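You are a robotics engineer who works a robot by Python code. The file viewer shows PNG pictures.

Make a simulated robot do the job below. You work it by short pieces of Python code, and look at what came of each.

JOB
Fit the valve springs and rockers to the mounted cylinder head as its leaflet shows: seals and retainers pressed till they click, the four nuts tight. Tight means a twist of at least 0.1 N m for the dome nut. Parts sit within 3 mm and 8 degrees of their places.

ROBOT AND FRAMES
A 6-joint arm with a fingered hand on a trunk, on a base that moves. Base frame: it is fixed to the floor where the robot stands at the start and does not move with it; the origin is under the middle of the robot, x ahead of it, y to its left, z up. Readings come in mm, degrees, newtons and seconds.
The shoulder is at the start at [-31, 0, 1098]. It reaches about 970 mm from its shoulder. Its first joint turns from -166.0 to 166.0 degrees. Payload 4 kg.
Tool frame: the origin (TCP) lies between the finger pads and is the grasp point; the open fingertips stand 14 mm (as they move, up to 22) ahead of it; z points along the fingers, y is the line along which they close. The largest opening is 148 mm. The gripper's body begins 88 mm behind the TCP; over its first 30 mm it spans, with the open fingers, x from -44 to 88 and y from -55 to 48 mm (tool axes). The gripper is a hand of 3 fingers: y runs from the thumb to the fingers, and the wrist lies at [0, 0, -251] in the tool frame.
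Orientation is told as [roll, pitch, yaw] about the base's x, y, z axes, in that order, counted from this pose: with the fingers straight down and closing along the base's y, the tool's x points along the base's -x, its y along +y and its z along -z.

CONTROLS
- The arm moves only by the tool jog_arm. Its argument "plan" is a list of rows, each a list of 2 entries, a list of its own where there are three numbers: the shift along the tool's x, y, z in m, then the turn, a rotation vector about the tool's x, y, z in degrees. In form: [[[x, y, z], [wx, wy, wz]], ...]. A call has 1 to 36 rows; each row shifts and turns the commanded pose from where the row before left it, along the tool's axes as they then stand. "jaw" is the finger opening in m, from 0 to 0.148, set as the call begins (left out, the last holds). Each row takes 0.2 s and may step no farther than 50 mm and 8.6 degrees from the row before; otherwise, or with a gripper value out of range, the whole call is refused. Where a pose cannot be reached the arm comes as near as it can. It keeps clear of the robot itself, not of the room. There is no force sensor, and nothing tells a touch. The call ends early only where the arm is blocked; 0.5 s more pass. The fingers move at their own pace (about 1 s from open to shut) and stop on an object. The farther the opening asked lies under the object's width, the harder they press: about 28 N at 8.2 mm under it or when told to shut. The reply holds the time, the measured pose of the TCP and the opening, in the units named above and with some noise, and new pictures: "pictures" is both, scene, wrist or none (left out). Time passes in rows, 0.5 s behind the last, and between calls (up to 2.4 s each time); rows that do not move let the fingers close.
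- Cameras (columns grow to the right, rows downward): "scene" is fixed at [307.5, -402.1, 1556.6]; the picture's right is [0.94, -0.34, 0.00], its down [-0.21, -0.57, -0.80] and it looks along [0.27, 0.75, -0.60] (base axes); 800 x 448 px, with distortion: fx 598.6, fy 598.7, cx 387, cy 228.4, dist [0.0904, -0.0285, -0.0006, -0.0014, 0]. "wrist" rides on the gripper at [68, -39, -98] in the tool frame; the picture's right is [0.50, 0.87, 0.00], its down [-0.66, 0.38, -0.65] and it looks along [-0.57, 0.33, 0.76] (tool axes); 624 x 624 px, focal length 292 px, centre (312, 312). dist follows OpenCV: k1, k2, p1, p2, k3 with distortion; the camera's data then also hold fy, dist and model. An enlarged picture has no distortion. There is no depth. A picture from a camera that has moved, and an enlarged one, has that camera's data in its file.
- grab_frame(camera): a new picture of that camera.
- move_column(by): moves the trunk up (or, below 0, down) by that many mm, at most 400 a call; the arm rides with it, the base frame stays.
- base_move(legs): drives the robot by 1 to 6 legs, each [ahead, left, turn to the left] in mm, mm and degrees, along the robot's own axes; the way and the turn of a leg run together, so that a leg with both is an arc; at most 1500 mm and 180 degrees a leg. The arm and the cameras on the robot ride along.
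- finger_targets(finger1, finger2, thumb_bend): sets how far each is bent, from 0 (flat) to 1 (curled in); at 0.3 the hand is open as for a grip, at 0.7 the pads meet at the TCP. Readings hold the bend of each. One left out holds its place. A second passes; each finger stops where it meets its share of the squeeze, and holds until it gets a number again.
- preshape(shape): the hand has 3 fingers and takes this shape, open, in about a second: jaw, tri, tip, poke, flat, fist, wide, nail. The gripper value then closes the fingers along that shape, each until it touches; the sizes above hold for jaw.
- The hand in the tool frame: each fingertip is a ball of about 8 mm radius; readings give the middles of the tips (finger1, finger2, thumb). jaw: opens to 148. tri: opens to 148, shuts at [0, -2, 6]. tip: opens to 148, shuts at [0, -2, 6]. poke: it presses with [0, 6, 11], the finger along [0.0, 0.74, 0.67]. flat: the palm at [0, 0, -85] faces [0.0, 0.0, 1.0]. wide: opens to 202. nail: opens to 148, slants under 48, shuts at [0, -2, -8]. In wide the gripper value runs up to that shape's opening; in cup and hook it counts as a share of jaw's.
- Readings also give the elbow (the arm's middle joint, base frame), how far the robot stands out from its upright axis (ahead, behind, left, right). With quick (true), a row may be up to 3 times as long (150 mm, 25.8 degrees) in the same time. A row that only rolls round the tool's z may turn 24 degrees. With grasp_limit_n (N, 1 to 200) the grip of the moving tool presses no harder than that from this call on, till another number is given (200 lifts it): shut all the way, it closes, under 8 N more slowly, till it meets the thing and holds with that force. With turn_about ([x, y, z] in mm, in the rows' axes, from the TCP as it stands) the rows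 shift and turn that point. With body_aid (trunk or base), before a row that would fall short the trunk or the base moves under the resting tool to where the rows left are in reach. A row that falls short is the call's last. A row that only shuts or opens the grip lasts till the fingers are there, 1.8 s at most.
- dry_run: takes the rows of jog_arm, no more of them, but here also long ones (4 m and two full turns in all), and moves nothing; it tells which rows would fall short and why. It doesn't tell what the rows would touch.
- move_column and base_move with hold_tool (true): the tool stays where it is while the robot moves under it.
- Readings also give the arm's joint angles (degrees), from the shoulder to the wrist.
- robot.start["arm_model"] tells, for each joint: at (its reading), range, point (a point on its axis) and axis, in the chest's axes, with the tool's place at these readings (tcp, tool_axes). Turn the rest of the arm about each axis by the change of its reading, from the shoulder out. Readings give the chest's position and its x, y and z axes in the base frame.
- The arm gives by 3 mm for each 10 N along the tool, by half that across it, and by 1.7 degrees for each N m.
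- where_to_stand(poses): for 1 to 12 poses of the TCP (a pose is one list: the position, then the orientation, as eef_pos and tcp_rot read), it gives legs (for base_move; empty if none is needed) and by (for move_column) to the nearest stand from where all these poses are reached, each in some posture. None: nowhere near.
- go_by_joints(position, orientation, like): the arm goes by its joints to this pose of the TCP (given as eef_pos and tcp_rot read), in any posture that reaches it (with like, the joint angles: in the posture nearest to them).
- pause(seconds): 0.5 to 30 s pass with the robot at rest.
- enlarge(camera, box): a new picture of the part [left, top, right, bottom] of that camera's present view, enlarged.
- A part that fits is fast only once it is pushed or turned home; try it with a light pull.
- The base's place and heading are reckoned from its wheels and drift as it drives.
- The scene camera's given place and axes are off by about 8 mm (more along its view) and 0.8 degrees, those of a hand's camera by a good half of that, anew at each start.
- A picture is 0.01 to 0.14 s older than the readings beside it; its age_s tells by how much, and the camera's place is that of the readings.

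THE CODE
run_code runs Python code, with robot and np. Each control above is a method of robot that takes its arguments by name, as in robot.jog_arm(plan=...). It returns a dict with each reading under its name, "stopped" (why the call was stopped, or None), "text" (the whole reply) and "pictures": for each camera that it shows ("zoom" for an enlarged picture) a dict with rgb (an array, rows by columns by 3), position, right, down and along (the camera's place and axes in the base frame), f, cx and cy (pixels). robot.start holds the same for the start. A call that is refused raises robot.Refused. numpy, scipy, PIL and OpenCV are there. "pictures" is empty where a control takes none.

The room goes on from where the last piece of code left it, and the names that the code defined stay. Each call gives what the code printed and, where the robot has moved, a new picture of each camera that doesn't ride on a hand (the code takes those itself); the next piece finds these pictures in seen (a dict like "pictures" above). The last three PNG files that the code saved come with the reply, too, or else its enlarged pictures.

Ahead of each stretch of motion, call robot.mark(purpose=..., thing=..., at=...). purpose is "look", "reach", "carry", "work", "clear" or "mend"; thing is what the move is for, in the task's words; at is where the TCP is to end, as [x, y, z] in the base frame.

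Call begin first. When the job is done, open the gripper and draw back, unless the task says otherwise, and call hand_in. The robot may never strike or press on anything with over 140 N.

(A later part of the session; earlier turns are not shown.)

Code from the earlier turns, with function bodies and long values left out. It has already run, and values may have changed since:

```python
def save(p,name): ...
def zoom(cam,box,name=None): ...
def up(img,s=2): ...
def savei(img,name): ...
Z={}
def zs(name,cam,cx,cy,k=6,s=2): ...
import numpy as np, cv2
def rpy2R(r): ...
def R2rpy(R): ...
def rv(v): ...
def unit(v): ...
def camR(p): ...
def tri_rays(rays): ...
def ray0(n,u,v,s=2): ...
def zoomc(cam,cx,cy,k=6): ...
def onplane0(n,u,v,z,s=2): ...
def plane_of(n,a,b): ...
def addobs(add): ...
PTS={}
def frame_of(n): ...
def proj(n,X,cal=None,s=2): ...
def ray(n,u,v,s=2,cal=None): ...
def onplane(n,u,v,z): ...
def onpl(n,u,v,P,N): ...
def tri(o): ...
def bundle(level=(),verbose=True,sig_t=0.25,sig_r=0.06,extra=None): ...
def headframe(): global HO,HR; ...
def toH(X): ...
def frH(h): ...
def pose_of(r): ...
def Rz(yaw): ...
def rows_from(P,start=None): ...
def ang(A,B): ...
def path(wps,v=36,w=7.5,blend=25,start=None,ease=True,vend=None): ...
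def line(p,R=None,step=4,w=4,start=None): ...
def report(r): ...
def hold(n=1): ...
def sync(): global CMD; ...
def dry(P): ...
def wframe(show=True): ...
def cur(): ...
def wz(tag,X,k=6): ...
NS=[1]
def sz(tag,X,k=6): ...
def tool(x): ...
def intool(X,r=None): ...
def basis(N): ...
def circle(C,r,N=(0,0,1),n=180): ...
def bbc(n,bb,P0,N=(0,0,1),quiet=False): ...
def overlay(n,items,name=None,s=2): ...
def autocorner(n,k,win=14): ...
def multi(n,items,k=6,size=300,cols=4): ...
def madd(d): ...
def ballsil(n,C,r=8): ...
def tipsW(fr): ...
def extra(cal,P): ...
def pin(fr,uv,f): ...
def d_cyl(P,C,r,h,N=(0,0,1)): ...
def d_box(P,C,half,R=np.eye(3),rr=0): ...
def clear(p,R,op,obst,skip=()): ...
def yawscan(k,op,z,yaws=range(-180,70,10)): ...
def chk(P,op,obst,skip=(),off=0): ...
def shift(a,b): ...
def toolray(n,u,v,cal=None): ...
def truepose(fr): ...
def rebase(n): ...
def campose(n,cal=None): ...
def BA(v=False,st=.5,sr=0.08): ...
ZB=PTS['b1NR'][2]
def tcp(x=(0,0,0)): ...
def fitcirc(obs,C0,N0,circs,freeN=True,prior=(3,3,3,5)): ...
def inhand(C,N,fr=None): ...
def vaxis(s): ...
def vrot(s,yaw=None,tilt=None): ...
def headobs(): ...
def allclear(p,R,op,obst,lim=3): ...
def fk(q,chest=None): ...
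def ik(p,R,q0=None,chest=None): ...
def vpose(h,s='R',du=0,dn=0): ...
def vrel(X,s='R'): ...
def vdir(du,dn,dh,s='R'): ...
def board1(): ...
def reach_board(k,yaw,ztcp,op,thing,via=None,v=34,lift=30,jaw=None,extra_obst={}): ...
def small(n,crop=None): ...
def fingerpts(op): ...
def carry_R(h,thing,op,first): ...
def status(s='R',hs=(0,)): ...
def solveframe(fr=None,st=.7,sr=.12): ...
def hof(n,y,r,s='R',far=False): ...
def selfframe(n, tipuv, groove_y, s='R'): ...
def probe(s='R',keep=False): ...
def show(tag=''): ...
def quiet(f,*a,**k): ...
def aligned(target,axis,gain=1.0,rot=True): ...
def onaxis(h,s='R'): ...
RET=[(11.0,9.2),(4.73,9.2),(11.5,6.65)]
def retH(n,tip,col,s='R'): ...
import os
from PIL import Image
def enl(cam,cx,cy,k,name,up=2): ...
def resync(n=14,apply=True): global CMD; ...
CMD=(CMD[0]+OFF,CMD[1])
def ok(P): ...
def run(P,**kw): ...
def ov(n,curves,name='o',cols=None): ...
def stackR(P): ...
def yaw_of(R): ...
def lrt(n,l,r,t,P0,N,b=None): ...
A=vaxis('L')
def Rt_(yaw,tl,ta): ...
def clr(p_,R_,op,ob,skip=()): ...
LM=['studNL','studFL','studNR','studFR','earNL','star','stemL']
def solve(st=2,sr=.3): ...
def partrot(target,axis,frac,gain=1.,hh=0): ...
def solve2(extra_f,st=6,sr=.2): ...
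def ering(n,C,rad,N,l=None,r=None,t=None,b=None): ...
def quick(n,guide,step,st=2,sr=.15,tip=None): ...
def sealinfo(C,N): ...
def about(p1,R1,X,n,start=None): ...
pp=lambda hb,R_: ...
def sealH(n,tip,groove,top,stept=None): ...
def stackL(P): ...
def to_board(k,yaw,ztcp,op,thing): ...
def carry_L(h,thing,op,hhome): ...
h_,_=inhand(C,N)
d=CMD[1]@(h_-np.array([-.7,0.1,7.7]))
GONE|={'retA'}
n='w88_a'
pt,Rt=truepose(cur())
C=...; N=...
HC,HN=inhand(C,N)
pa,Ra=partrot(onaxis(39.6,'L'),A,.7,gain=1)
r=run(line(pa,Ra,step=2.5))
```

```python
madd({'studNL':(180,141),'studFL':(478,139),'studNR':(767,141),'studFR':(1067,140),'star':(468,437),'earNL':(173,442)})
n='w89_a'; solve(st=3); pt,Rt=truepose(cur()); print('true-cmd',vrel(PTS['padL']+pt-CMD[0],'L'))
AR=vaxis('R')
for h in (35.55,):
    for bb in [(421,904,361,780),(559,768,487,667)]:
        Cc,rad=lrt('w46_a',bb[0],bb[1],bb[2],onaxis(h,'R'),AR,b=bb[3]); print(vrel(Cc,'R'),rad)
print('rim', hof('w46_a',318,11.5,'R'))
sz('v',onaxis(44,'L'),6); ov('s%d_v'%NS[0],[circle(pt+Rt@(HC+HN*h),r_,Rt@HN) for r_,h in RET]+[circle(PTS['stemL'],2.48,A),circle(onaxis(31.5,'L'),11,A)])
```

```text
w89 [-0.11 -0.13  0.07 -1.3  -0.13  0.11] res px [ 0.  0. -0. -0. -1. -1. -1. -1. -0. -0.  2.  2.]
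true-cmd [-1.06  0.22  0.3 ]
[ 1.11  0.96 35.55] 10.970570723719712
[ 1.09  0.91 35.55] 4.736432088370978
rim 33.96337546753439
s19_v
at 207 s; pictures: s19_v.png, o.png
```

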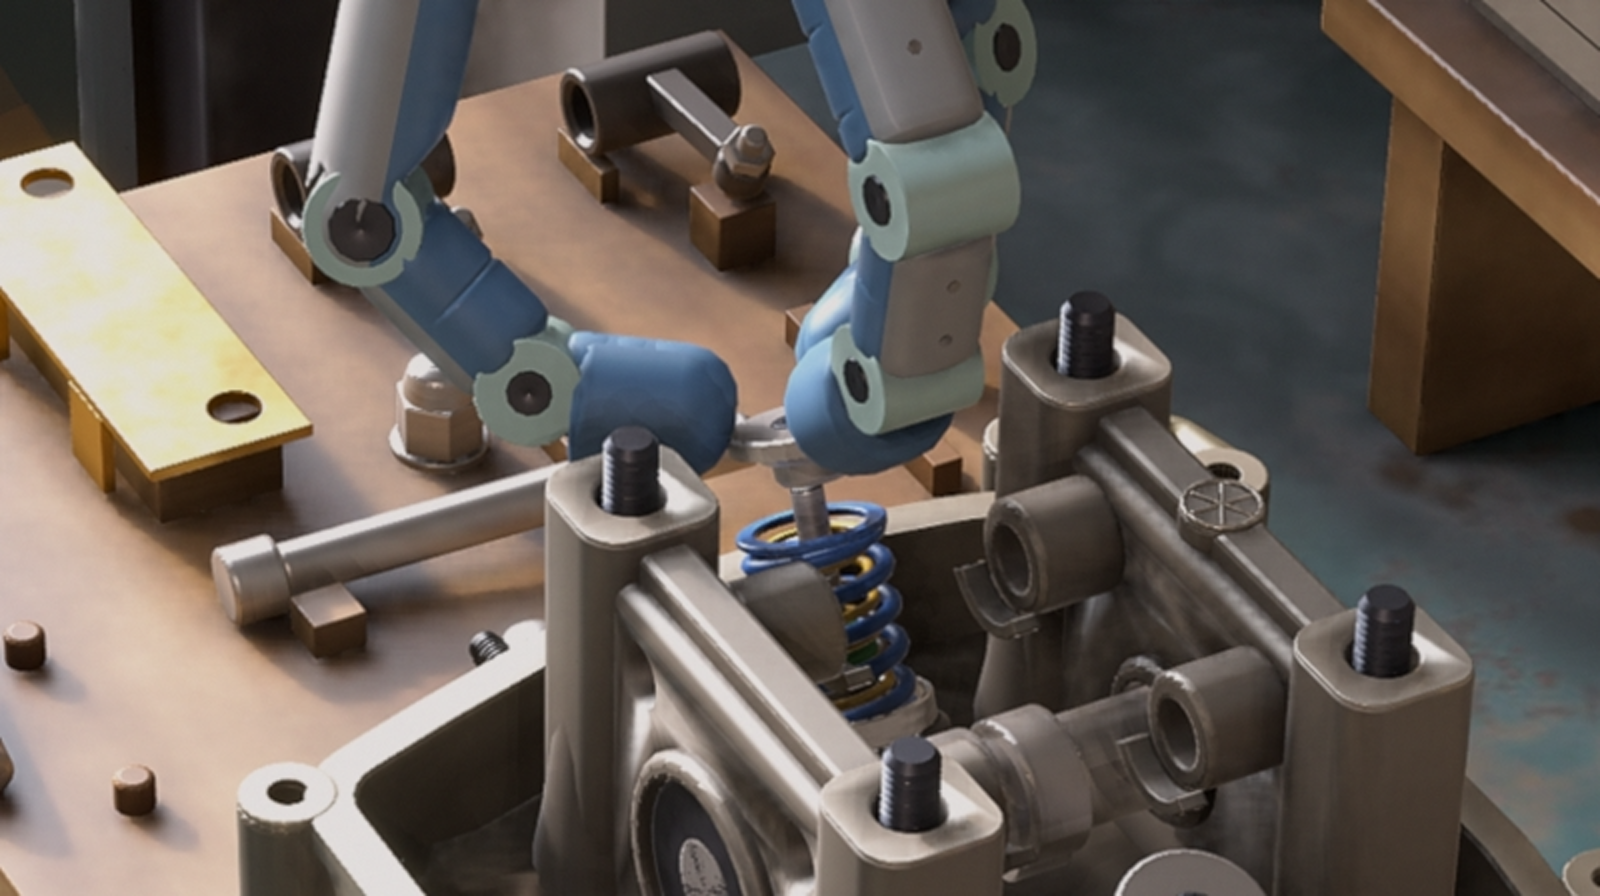

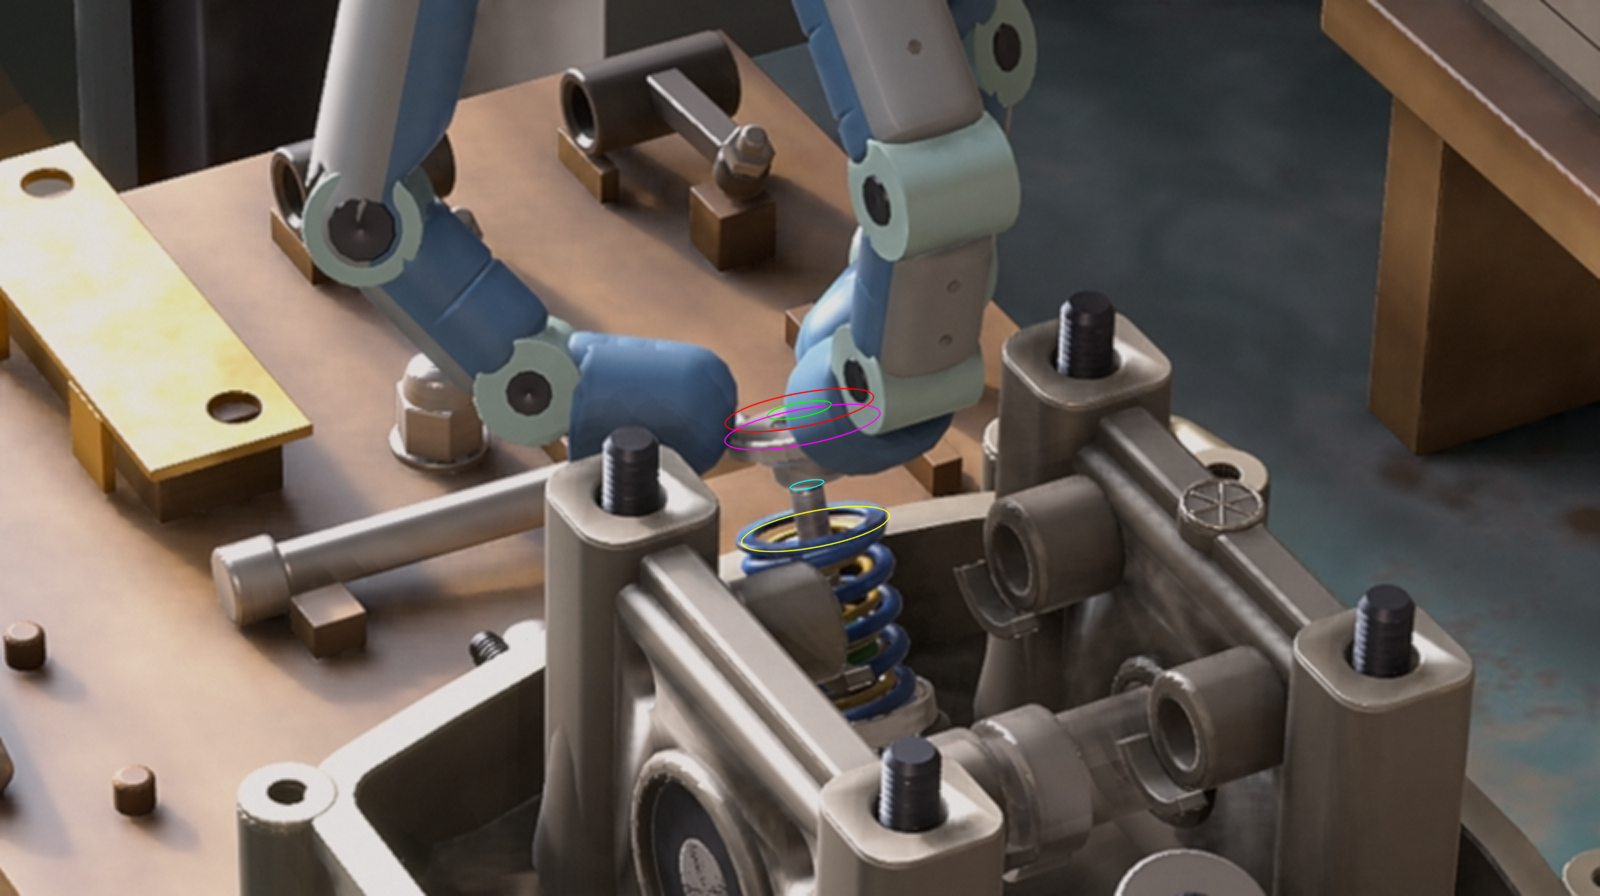

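```python
def crop(n,box,k=4,curves=(),name='o'):
    im=np.ascontiguousarray(up(Z[n]['rgb'])).astype(np.uint8); l,t,r_,b=box
    c=cv2.resize(im[t:b,l:r_],None,fx=k,fy=k,interpolation=cv2.INTER_CUBIC); cols=[(255,0,0),(0,255,0),(255,0,255),(0,255,255),(255,255,0)]
    for i,cv_ in enumerate(curves):
        q=(np.atleast_2d(proj(n,np.atleast_2d(cv_)))-[l,t]+.5)*k-.5
        if len(q)==1: cv2.drawMarker(c,tuple(int(round(x)) for x in q[0]),cols[i%5],cv2.MARKER_CROSS,14,1)
        else: cv2.polylines(c,[np.round(q*16).astype(np.int32)],False,cols[i%5],1,cv2.LINE_AA,4)
    Image.fromarray(c).save(name+'.png')
H2=HC+2.0*np.array([-.55,.32,.77])
crop('s19_v',(700,380,920,580),5,[circle(pt+Rt@(H2+HN*h),r_,Rt@HN) for r_,h in RET+[(5,0)]]+[circle(PTS['stemL'],2.48,A),circle(onaxis(31.5,'L'),11,A)])
crop('s19_v',(700,380,920,580),5,name='o2')
print(vrel(pt+Rt@H2,'L'))
```

```text
[ 1.01  1.11 38.58]
at 207 s; pictures: o.png, o2.png
```

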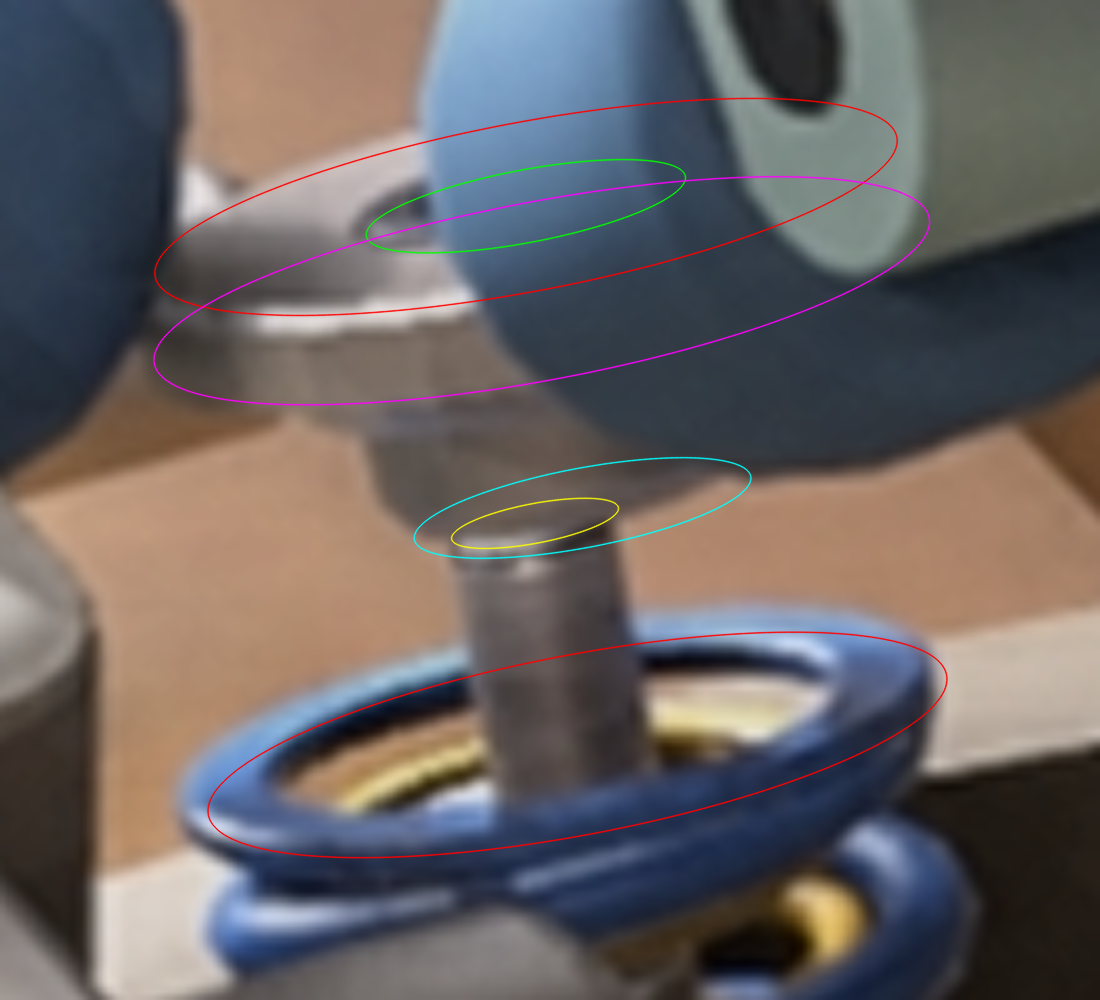

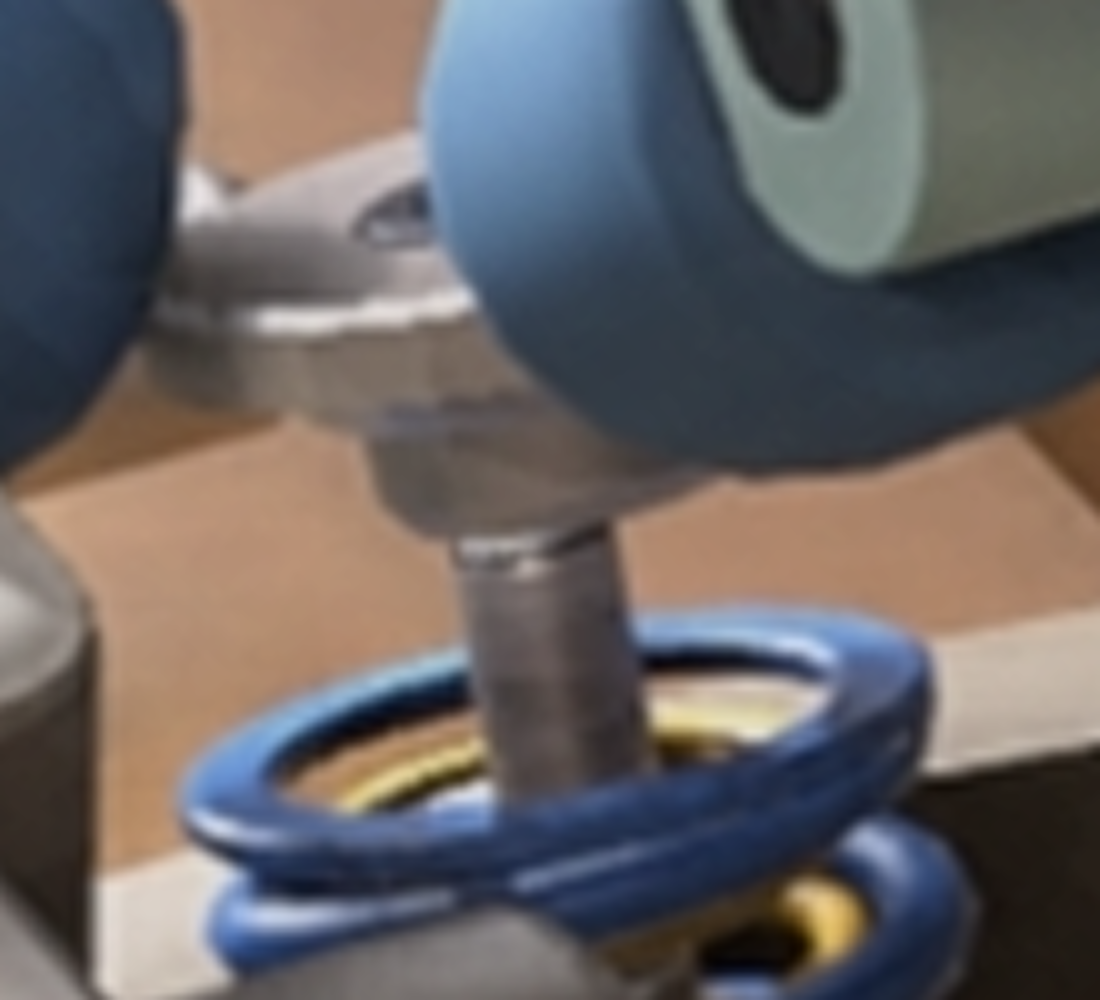

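```python
HC=HC+1.6*np.array([-.55,.32,.77]); f_=vrel(pt+Rt@HC,'L'); print(HC,f_)
r=run([(CMD[0]+vdir(-(f_[0]+.15)*.9,-(f_[1]-.08)*.9,.1,'L'),CMD[1])]); wframe(False); multi('wrist',[(k,PTS[k]) for k in LM[:6]])
sz('v',onaxis(44,'L'),6); crop('s%d_v'%NS[0],(700,380,920,580),5,[circle(onaxis(39+h,'L'),r_,A) for r_,h in RET+[(5,0)]]); os.remove('s%d_v.png'%NS[0]); wz('a',onaxis(42,'L'),4.5)
```

```text
[-0.3  -0.42  8.22] [ 1.01  0.85 38.88]
t 208.0 pos [617.5 391.5 960.2] rot [13.3, -21.3, -114.1] grip 16.4 | meas-cmd (tool) [-0.5  -2.02  0.35] [ 0.12 -0.11  0.06] stopped None
frame w90
s20_v
at 208 s; pictures: scene, multi.png, o.png, w90_a.png
```

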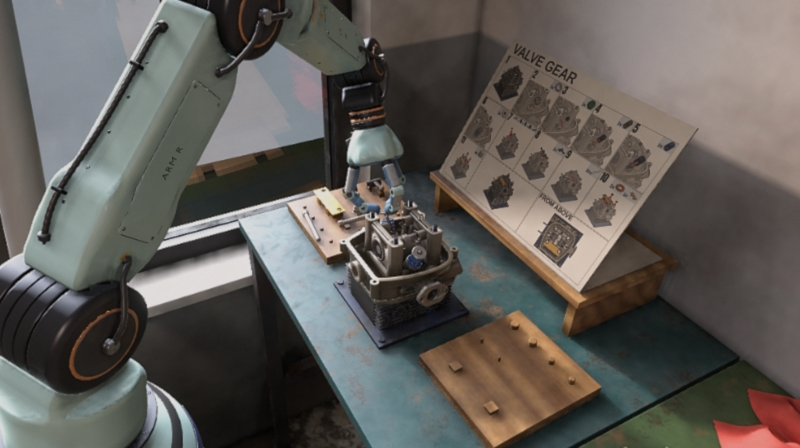

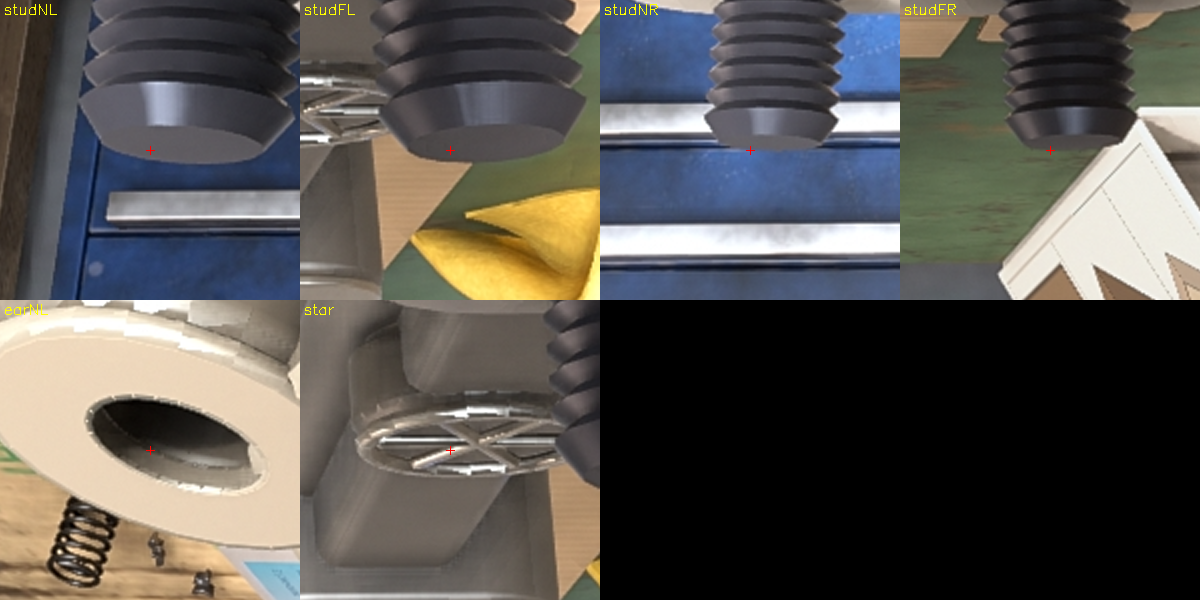

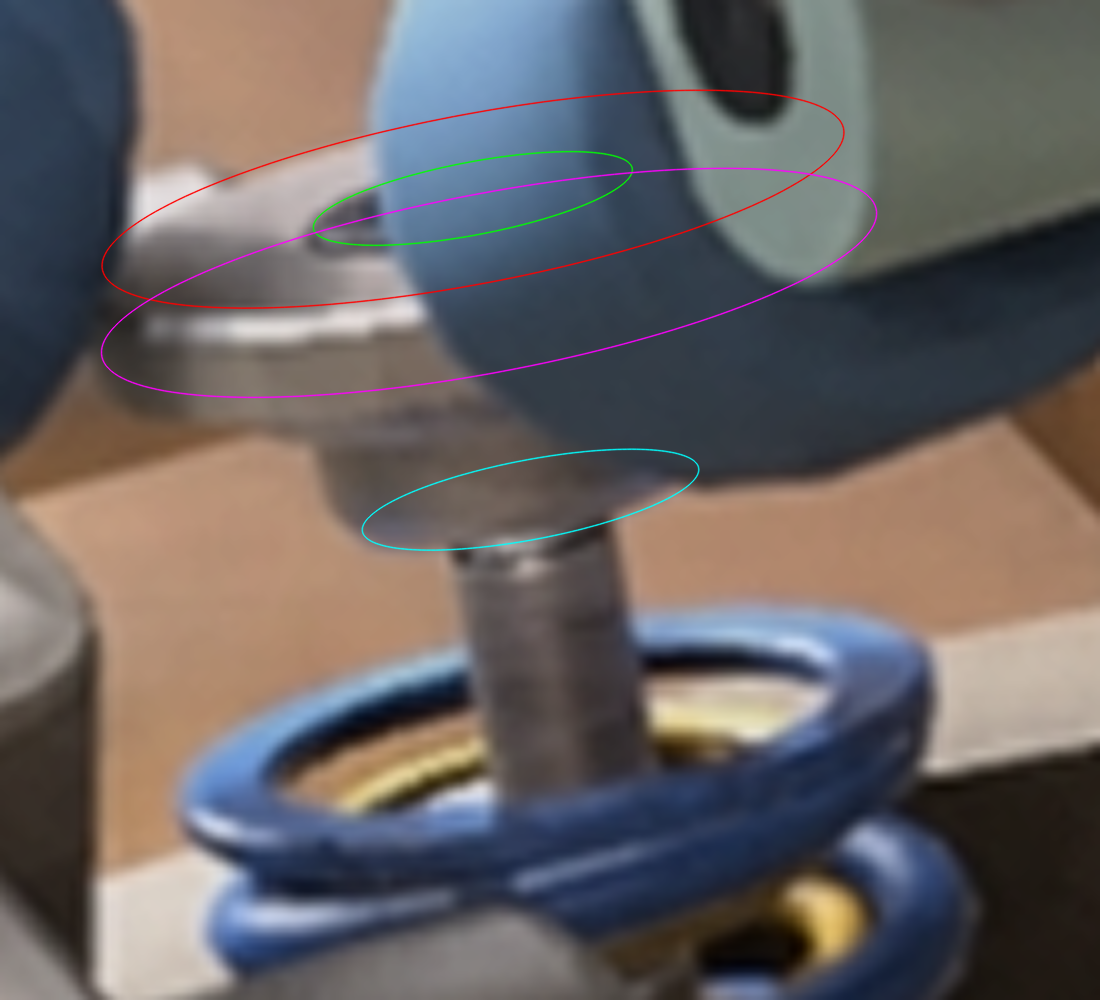

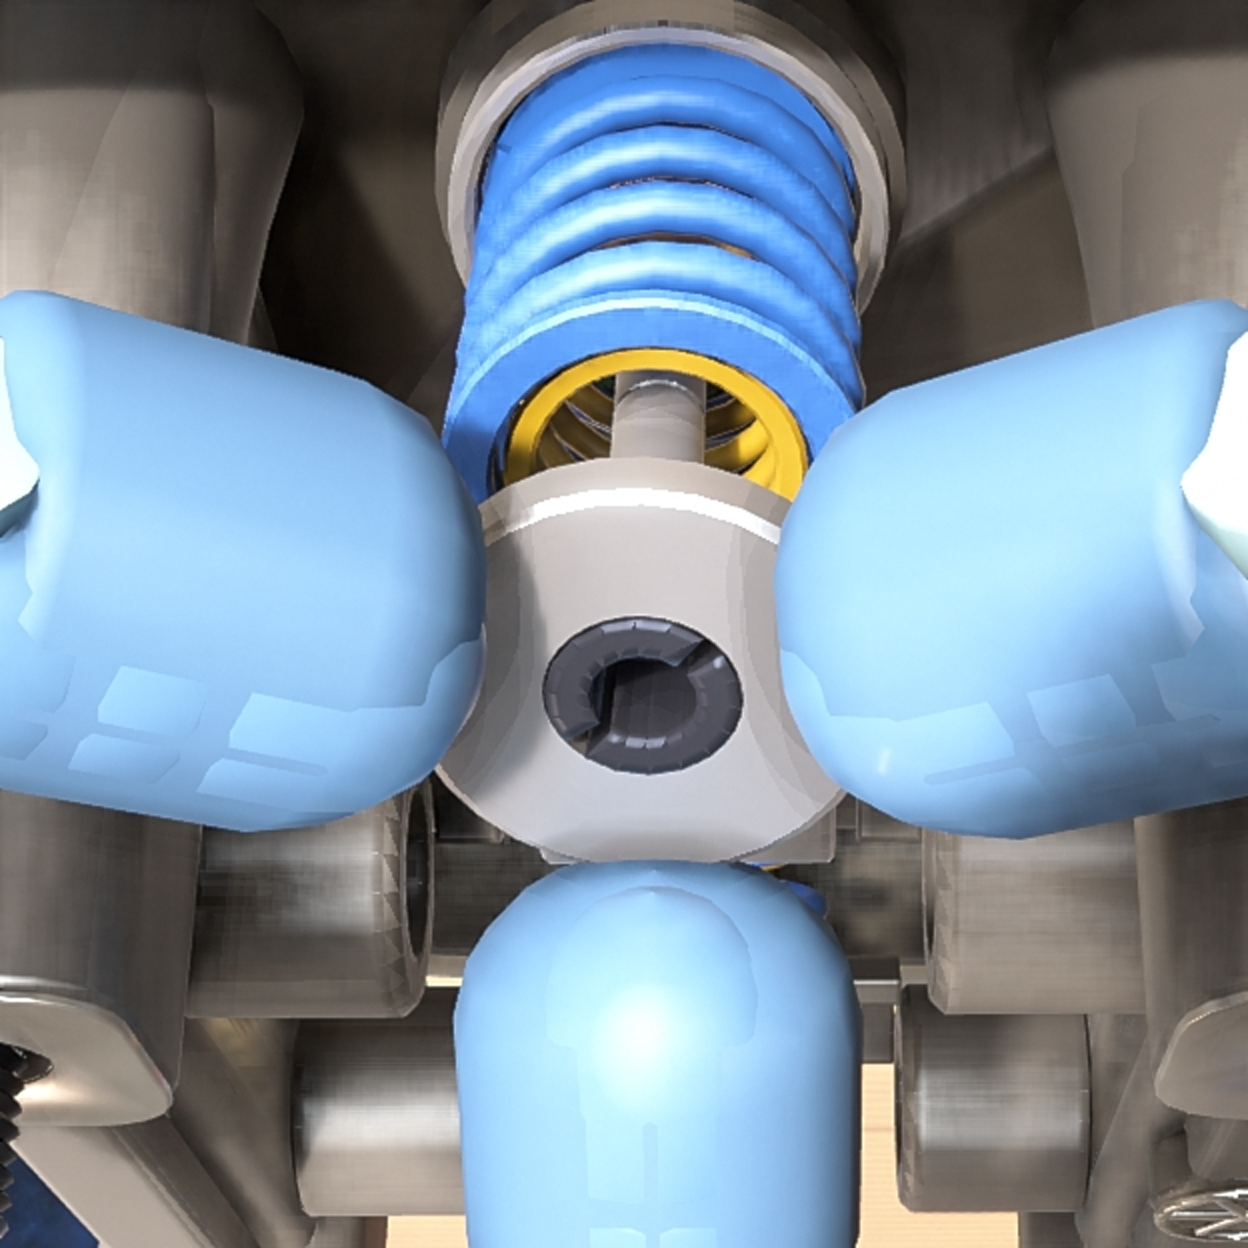

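```python
madd({'studNL':(184,144),'studFL':(485,143),'studNR':(770,142),'studFR':(1070,142),'star':(474,440),'earNL':(178,444)})
solve(st=3); pt,Rt=truepose(cur()); f_=vrel(pt+Rt@HC,'L'); print('foot',f_,'true-cmd',vrel(PTS['padL']+pt-CMD[0],'L')); e90=vrel(PTS['padL']+pt-CMD[0],'L')
c=CMD[0]+vdir(-(f_[0]+.1)*.8,-(f_[1]-.08)*.6,0,'L')
r=run([(c-A*.6,CMD[1]),(c-A*1.8,CMD[1]),(c-A*3.8,CMD[1])]); print(r['fingertips']); wframe(False); multi('wrist',[(k,PTS[k]) for k in LM[:6]])
sz('v',onaxis(44,'L'),6); crop('s%d_v'%NS[0],(700,380,920,580),5,[circle(onaxis(f_[2]-3.8+h,'L'),r_,A) for r_,h in RET+[(5,0)]]); os.remove('s%d_v.png'%NS[0])
```

```text
w90 [-0.14 -0.11  0.09 -1.57 -0.18 -0.08] res px [ 1.  0.  1. -0. -0. -0. -2. -1. -1. -1.  1.  2.]
foot [-0.28  0.12 38.83] true-cmd [-1.31  0.18  0.15]
t 209.0 pos [618.2 389.2 958.8] rot [13.3, -21.3, -114.1] grip 16.4 | meas-cmd (tool) [-1.77 -1.03 -1.18] [ 0.12 -0.11  0.06] stopped None
[[14.3, 8.4, -8.6], [-14.7, 8.3, -8.5], [-0.1, -16.3, -8.2]]
frame w91
s21_v
at 209 s; pictures: scene, multi.png, o.png
```

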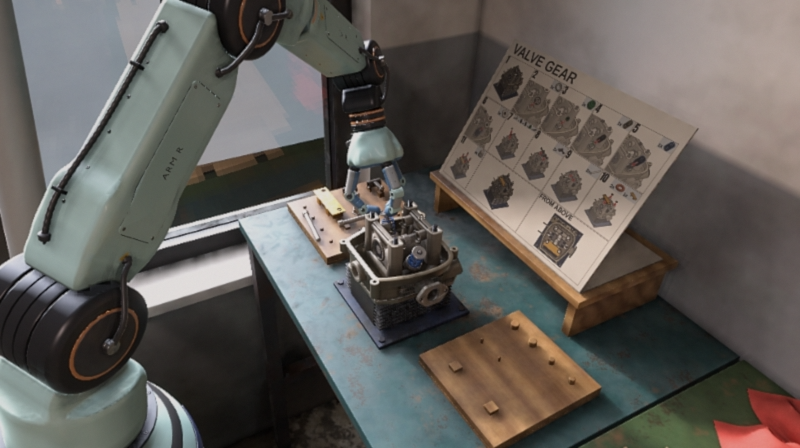

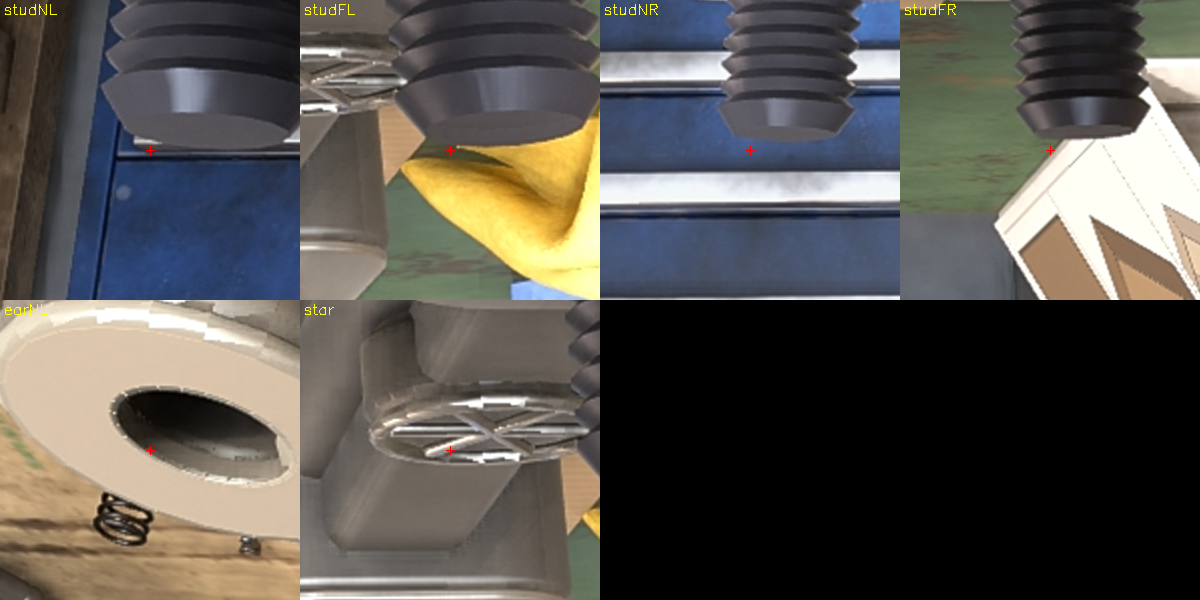

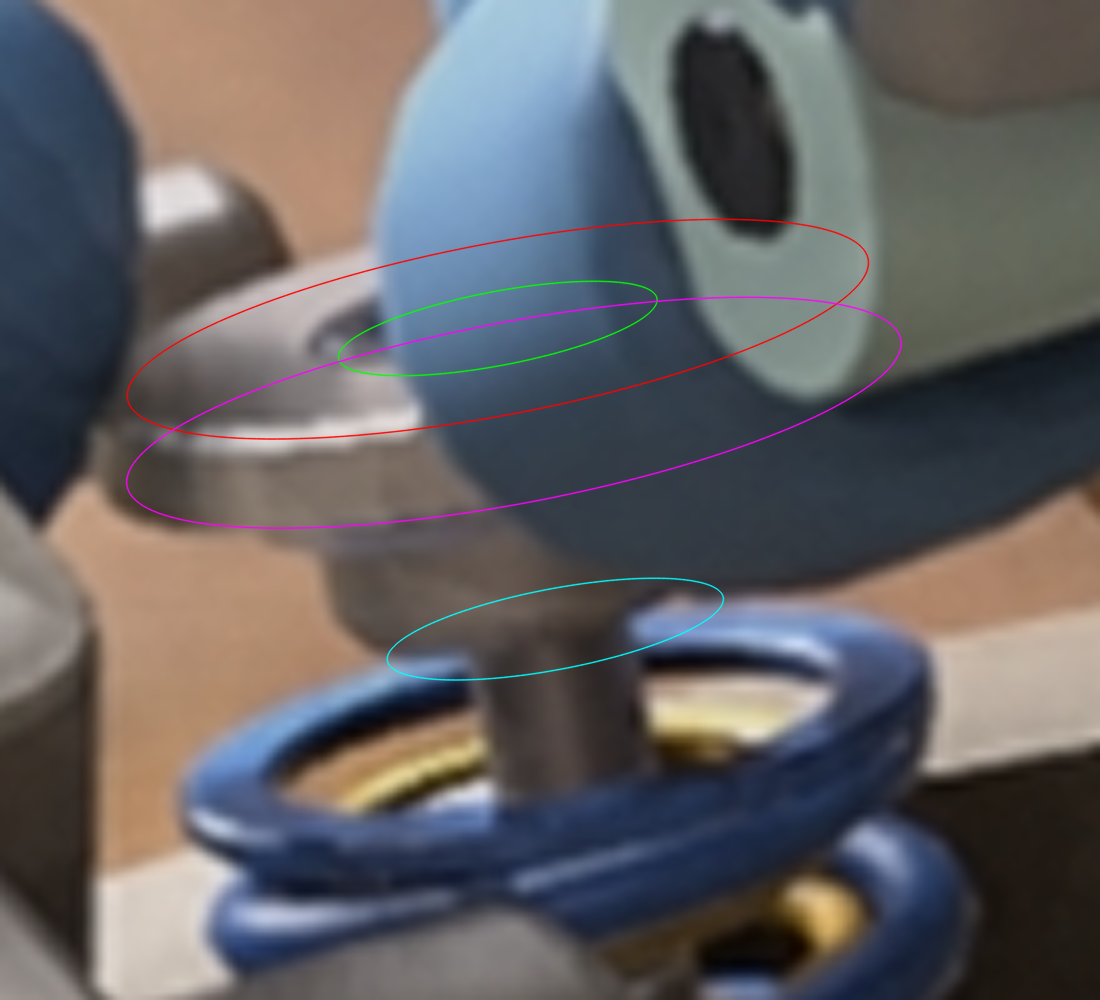

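```python
madd({'studNL':(206,130),'studFL':(503,129),'studNR':(788,134),'studFR':(1085,131),'star':(489,431),'earNL':(202,435)})
solve(st=3); pt,Rt=truepose(cur()); f_=vrel(pt+Rt@HC,'L'); print('foot',f_,'true-cmd',vrel(PTS['padL']+pt-CMD[0],'L'))
c=CMD[0]+vdir(-(f_[0]+.1)*.8,-(f_[1]+.1)*.7,0,'L')
r=run([(c-A*1,CMD[1])]+line(c-A*(f_[2]-28.3),CMD[1],step=2,start=(c-A*1,CMD[1]))); print(r['fingertips']); wframe(False); wz('a',PTS['stemL'],6)
sz('v',onaxis(44,'L'),6); crop('s%d_v'%NS[0],(700,420,920,620),5,[circle(onaxis(28.3+h,'L'),r_,A) for r_,h in RET]); os.remove('s%d_v.png'%NS[0])
```

```text
w91 [-0.15 -0.08 -0.04 -1.92 -0.25  0.4 ] res px [-1. -1.  1.  1. -0.  1. -1. -1. -0. -0.  2.  0.]
foot [-0.8   0.32 35.49] true-cmd [-1.96  0.41  0.6 ]
t 210.5 pos [618.1 386.3 950.9] rot [13.3, -21.3, -114.1] grip 16.3 | meas-cmd (tool) [-1.95 -2.19 -0.01] [ 0.12 -0.11  0.06] stopped None
[[14.3, 8.4, -8.6], [-14.7, 8.3, -8.5], [-0.1, -16.3, -8.2]]
frame w92
s22_v
at 210 s; pictures: scene, w92_a.png, o.png
```

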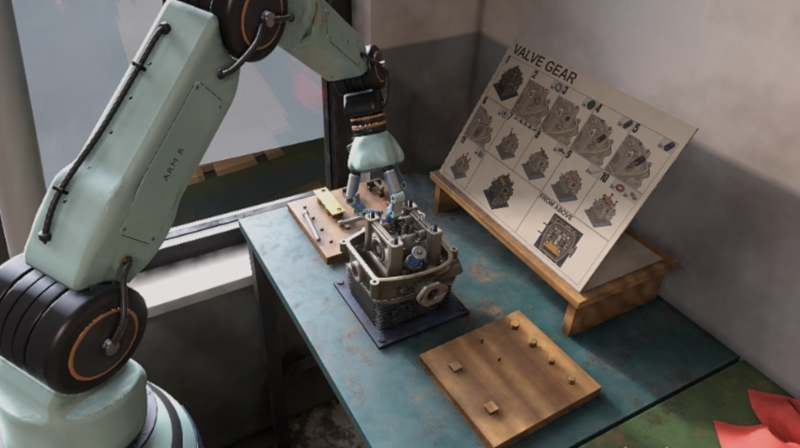

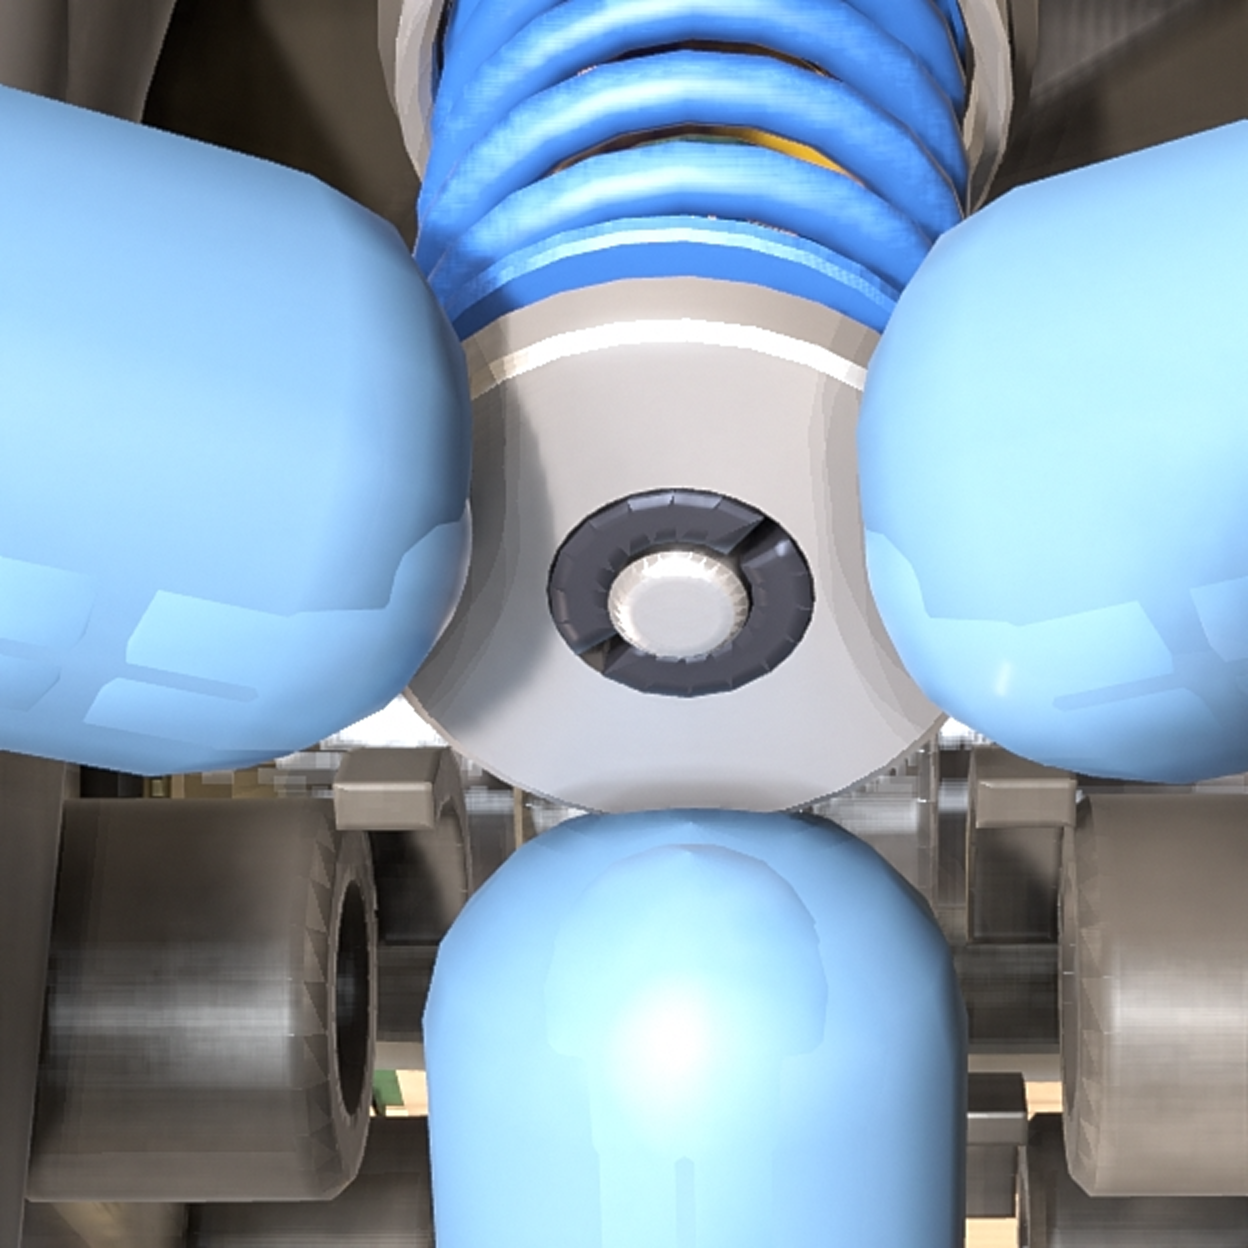

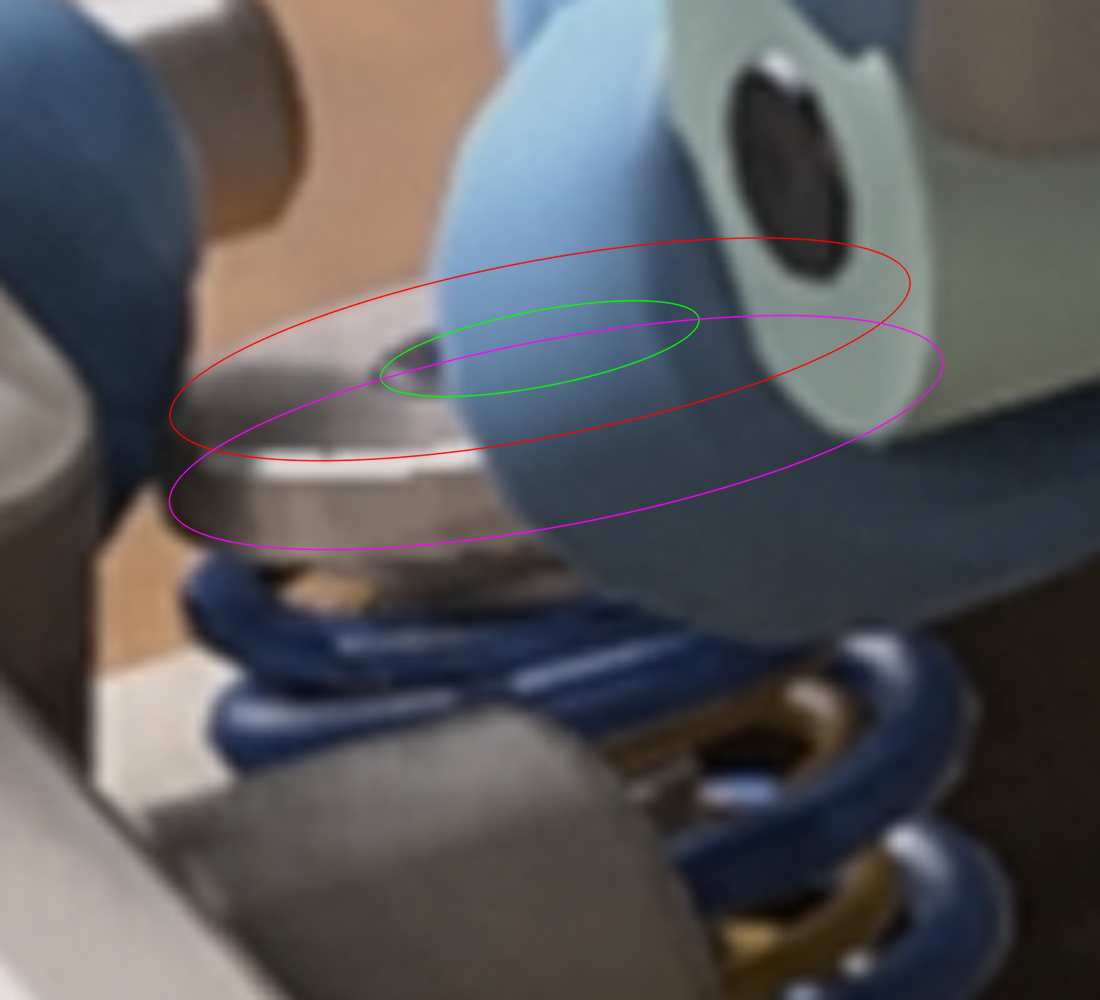

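```python
retH('w92_a',np.array([678,612]),487,'L')
RB=CMD[0].copy()
robot.mark(purpose='work',thing='retainer',at=(RB-A*2.1).tolist())
r=run(line(RB-A*10.5,CMD[1],step=2.1),grasp_limit_n=14); print(r['fingertips']); wframe(False); wz('a',PTS['stemL']-A*8,6)
sz('v',onaxis(44,'L'),6); crop('s%d_v'%NS[0],(700,420,920,620),5,[circle(onaxis(26.35+h,'L'),r_,A) for r_,h in RET]); os.remove('s%d_v.png'%NS[0])
```

```text
true-cmd [-1.92  0.3   0.27] retainer top 37.18
t 211.8 pos [619.1 386.  947.9] rot [13.7, -21.1, -114.0] grip 17.2 | meas-cmd (tool) [-0.72 -1.75 -7.59] [-0.31  0.1   0.02] stopped None
[[14.3, 8.4, -8.6], [-14.7, 8.3, -8.5], [0.4, -17.0, -8.7]]
frame w93
s23_v
at 214 s; pictures: scene, w93_a.png, o.png
```

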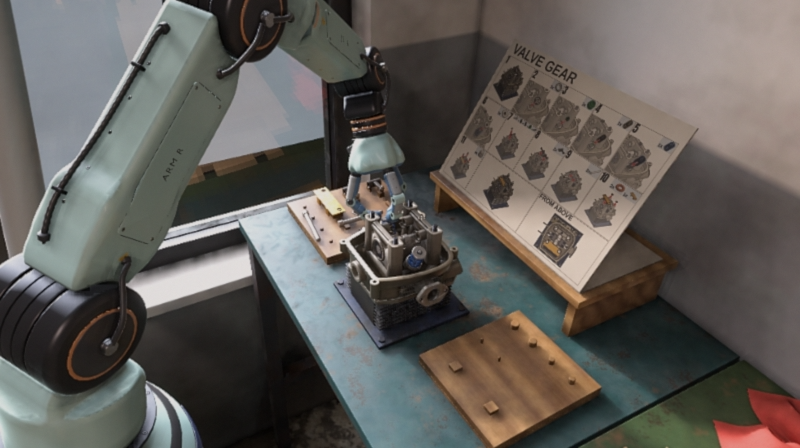

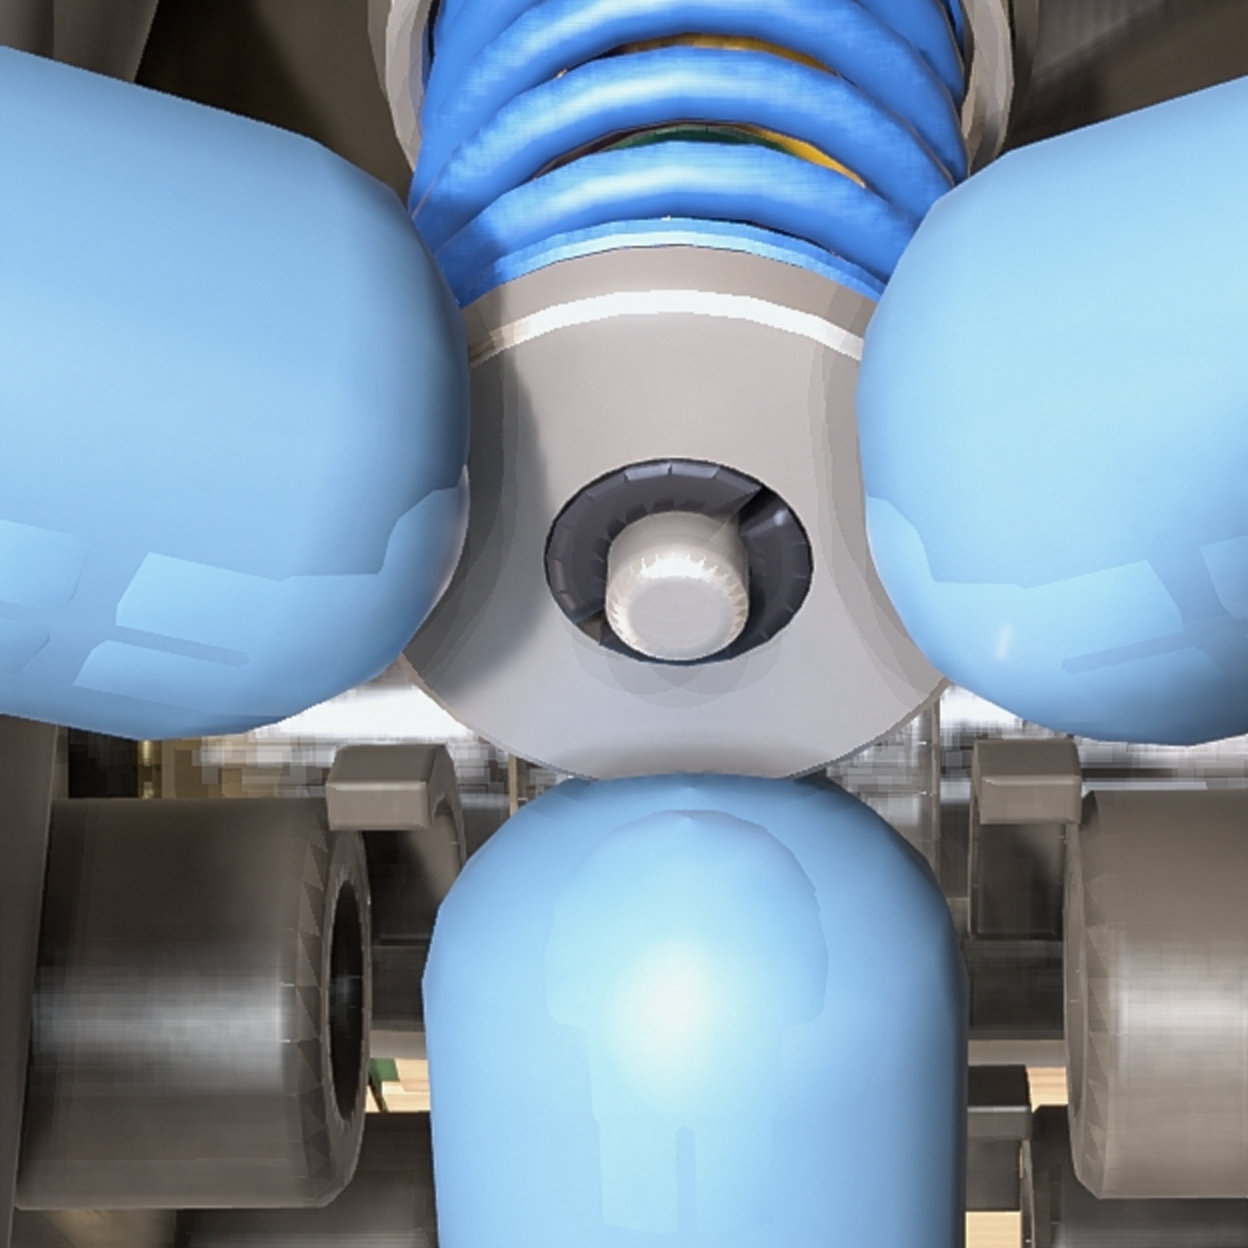

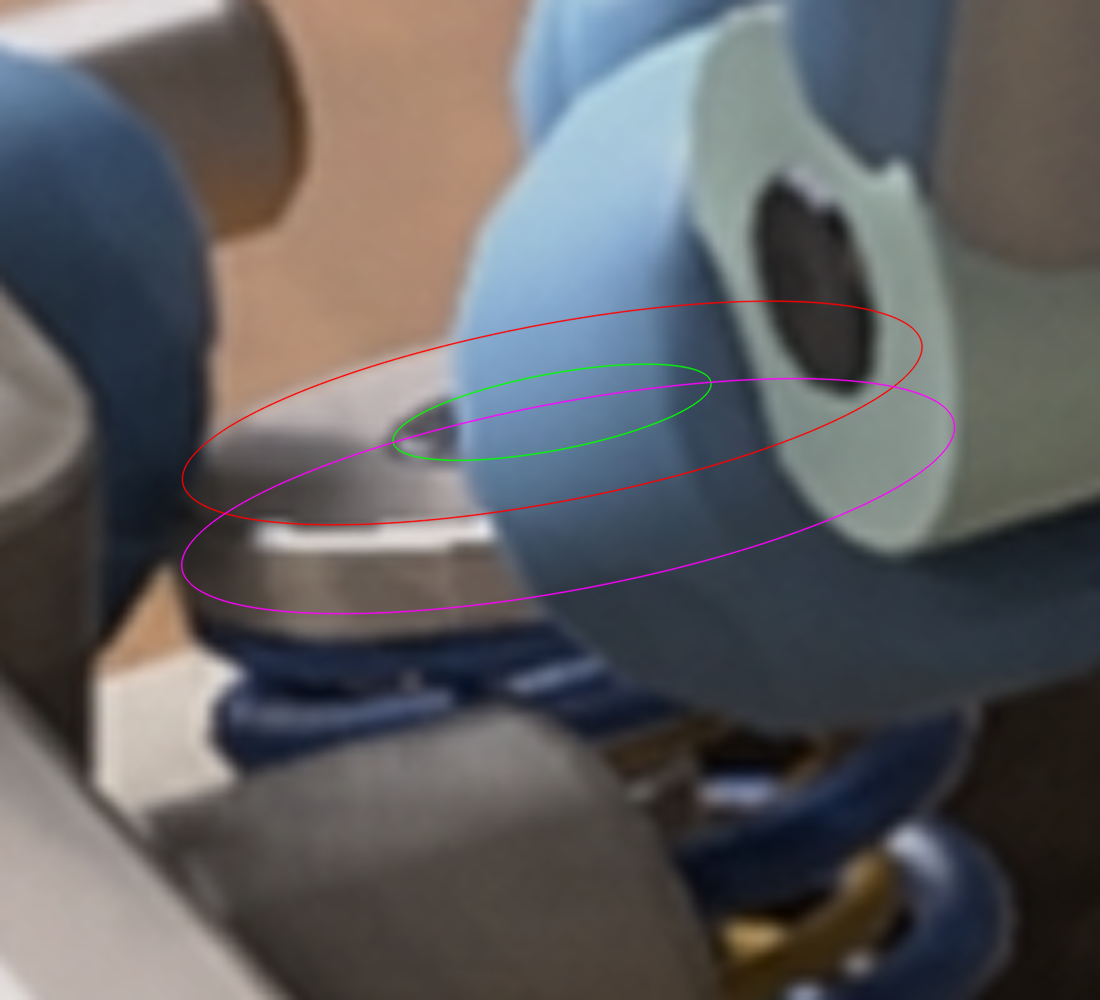

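```python
retH('w93_a',np.array([676,612]),458,'L')
r=run([(RB-A*6.5,CMD[1]),(RB-A*2.5,CMD[1]),(RB-A*.8,CMD[1]),(RB+A*.7,CMD[1])],grasp_limit_n=6); print(r['fingertips']); wframe(False); wz('a',PTS['stemL'],6)
```

```text
true-cmd [-1.81  0.3   8.26] retainer top 35.62
t 217.3 pos [618.6 385.3 950.2] rot [13.4, -21.4, -114.0] grip 15.7 | meas-cmd (tool) [-2.36 -1.57  1.78] [-0.01 -0.19 -0.05] stopped None
[[14.4, 7.0, -8.0], [-14.0, 6.6, -7.3], [0.4, -18.2, -8.2]]
frame w94
at 217 s; pictures: scene, w94_a.png
```

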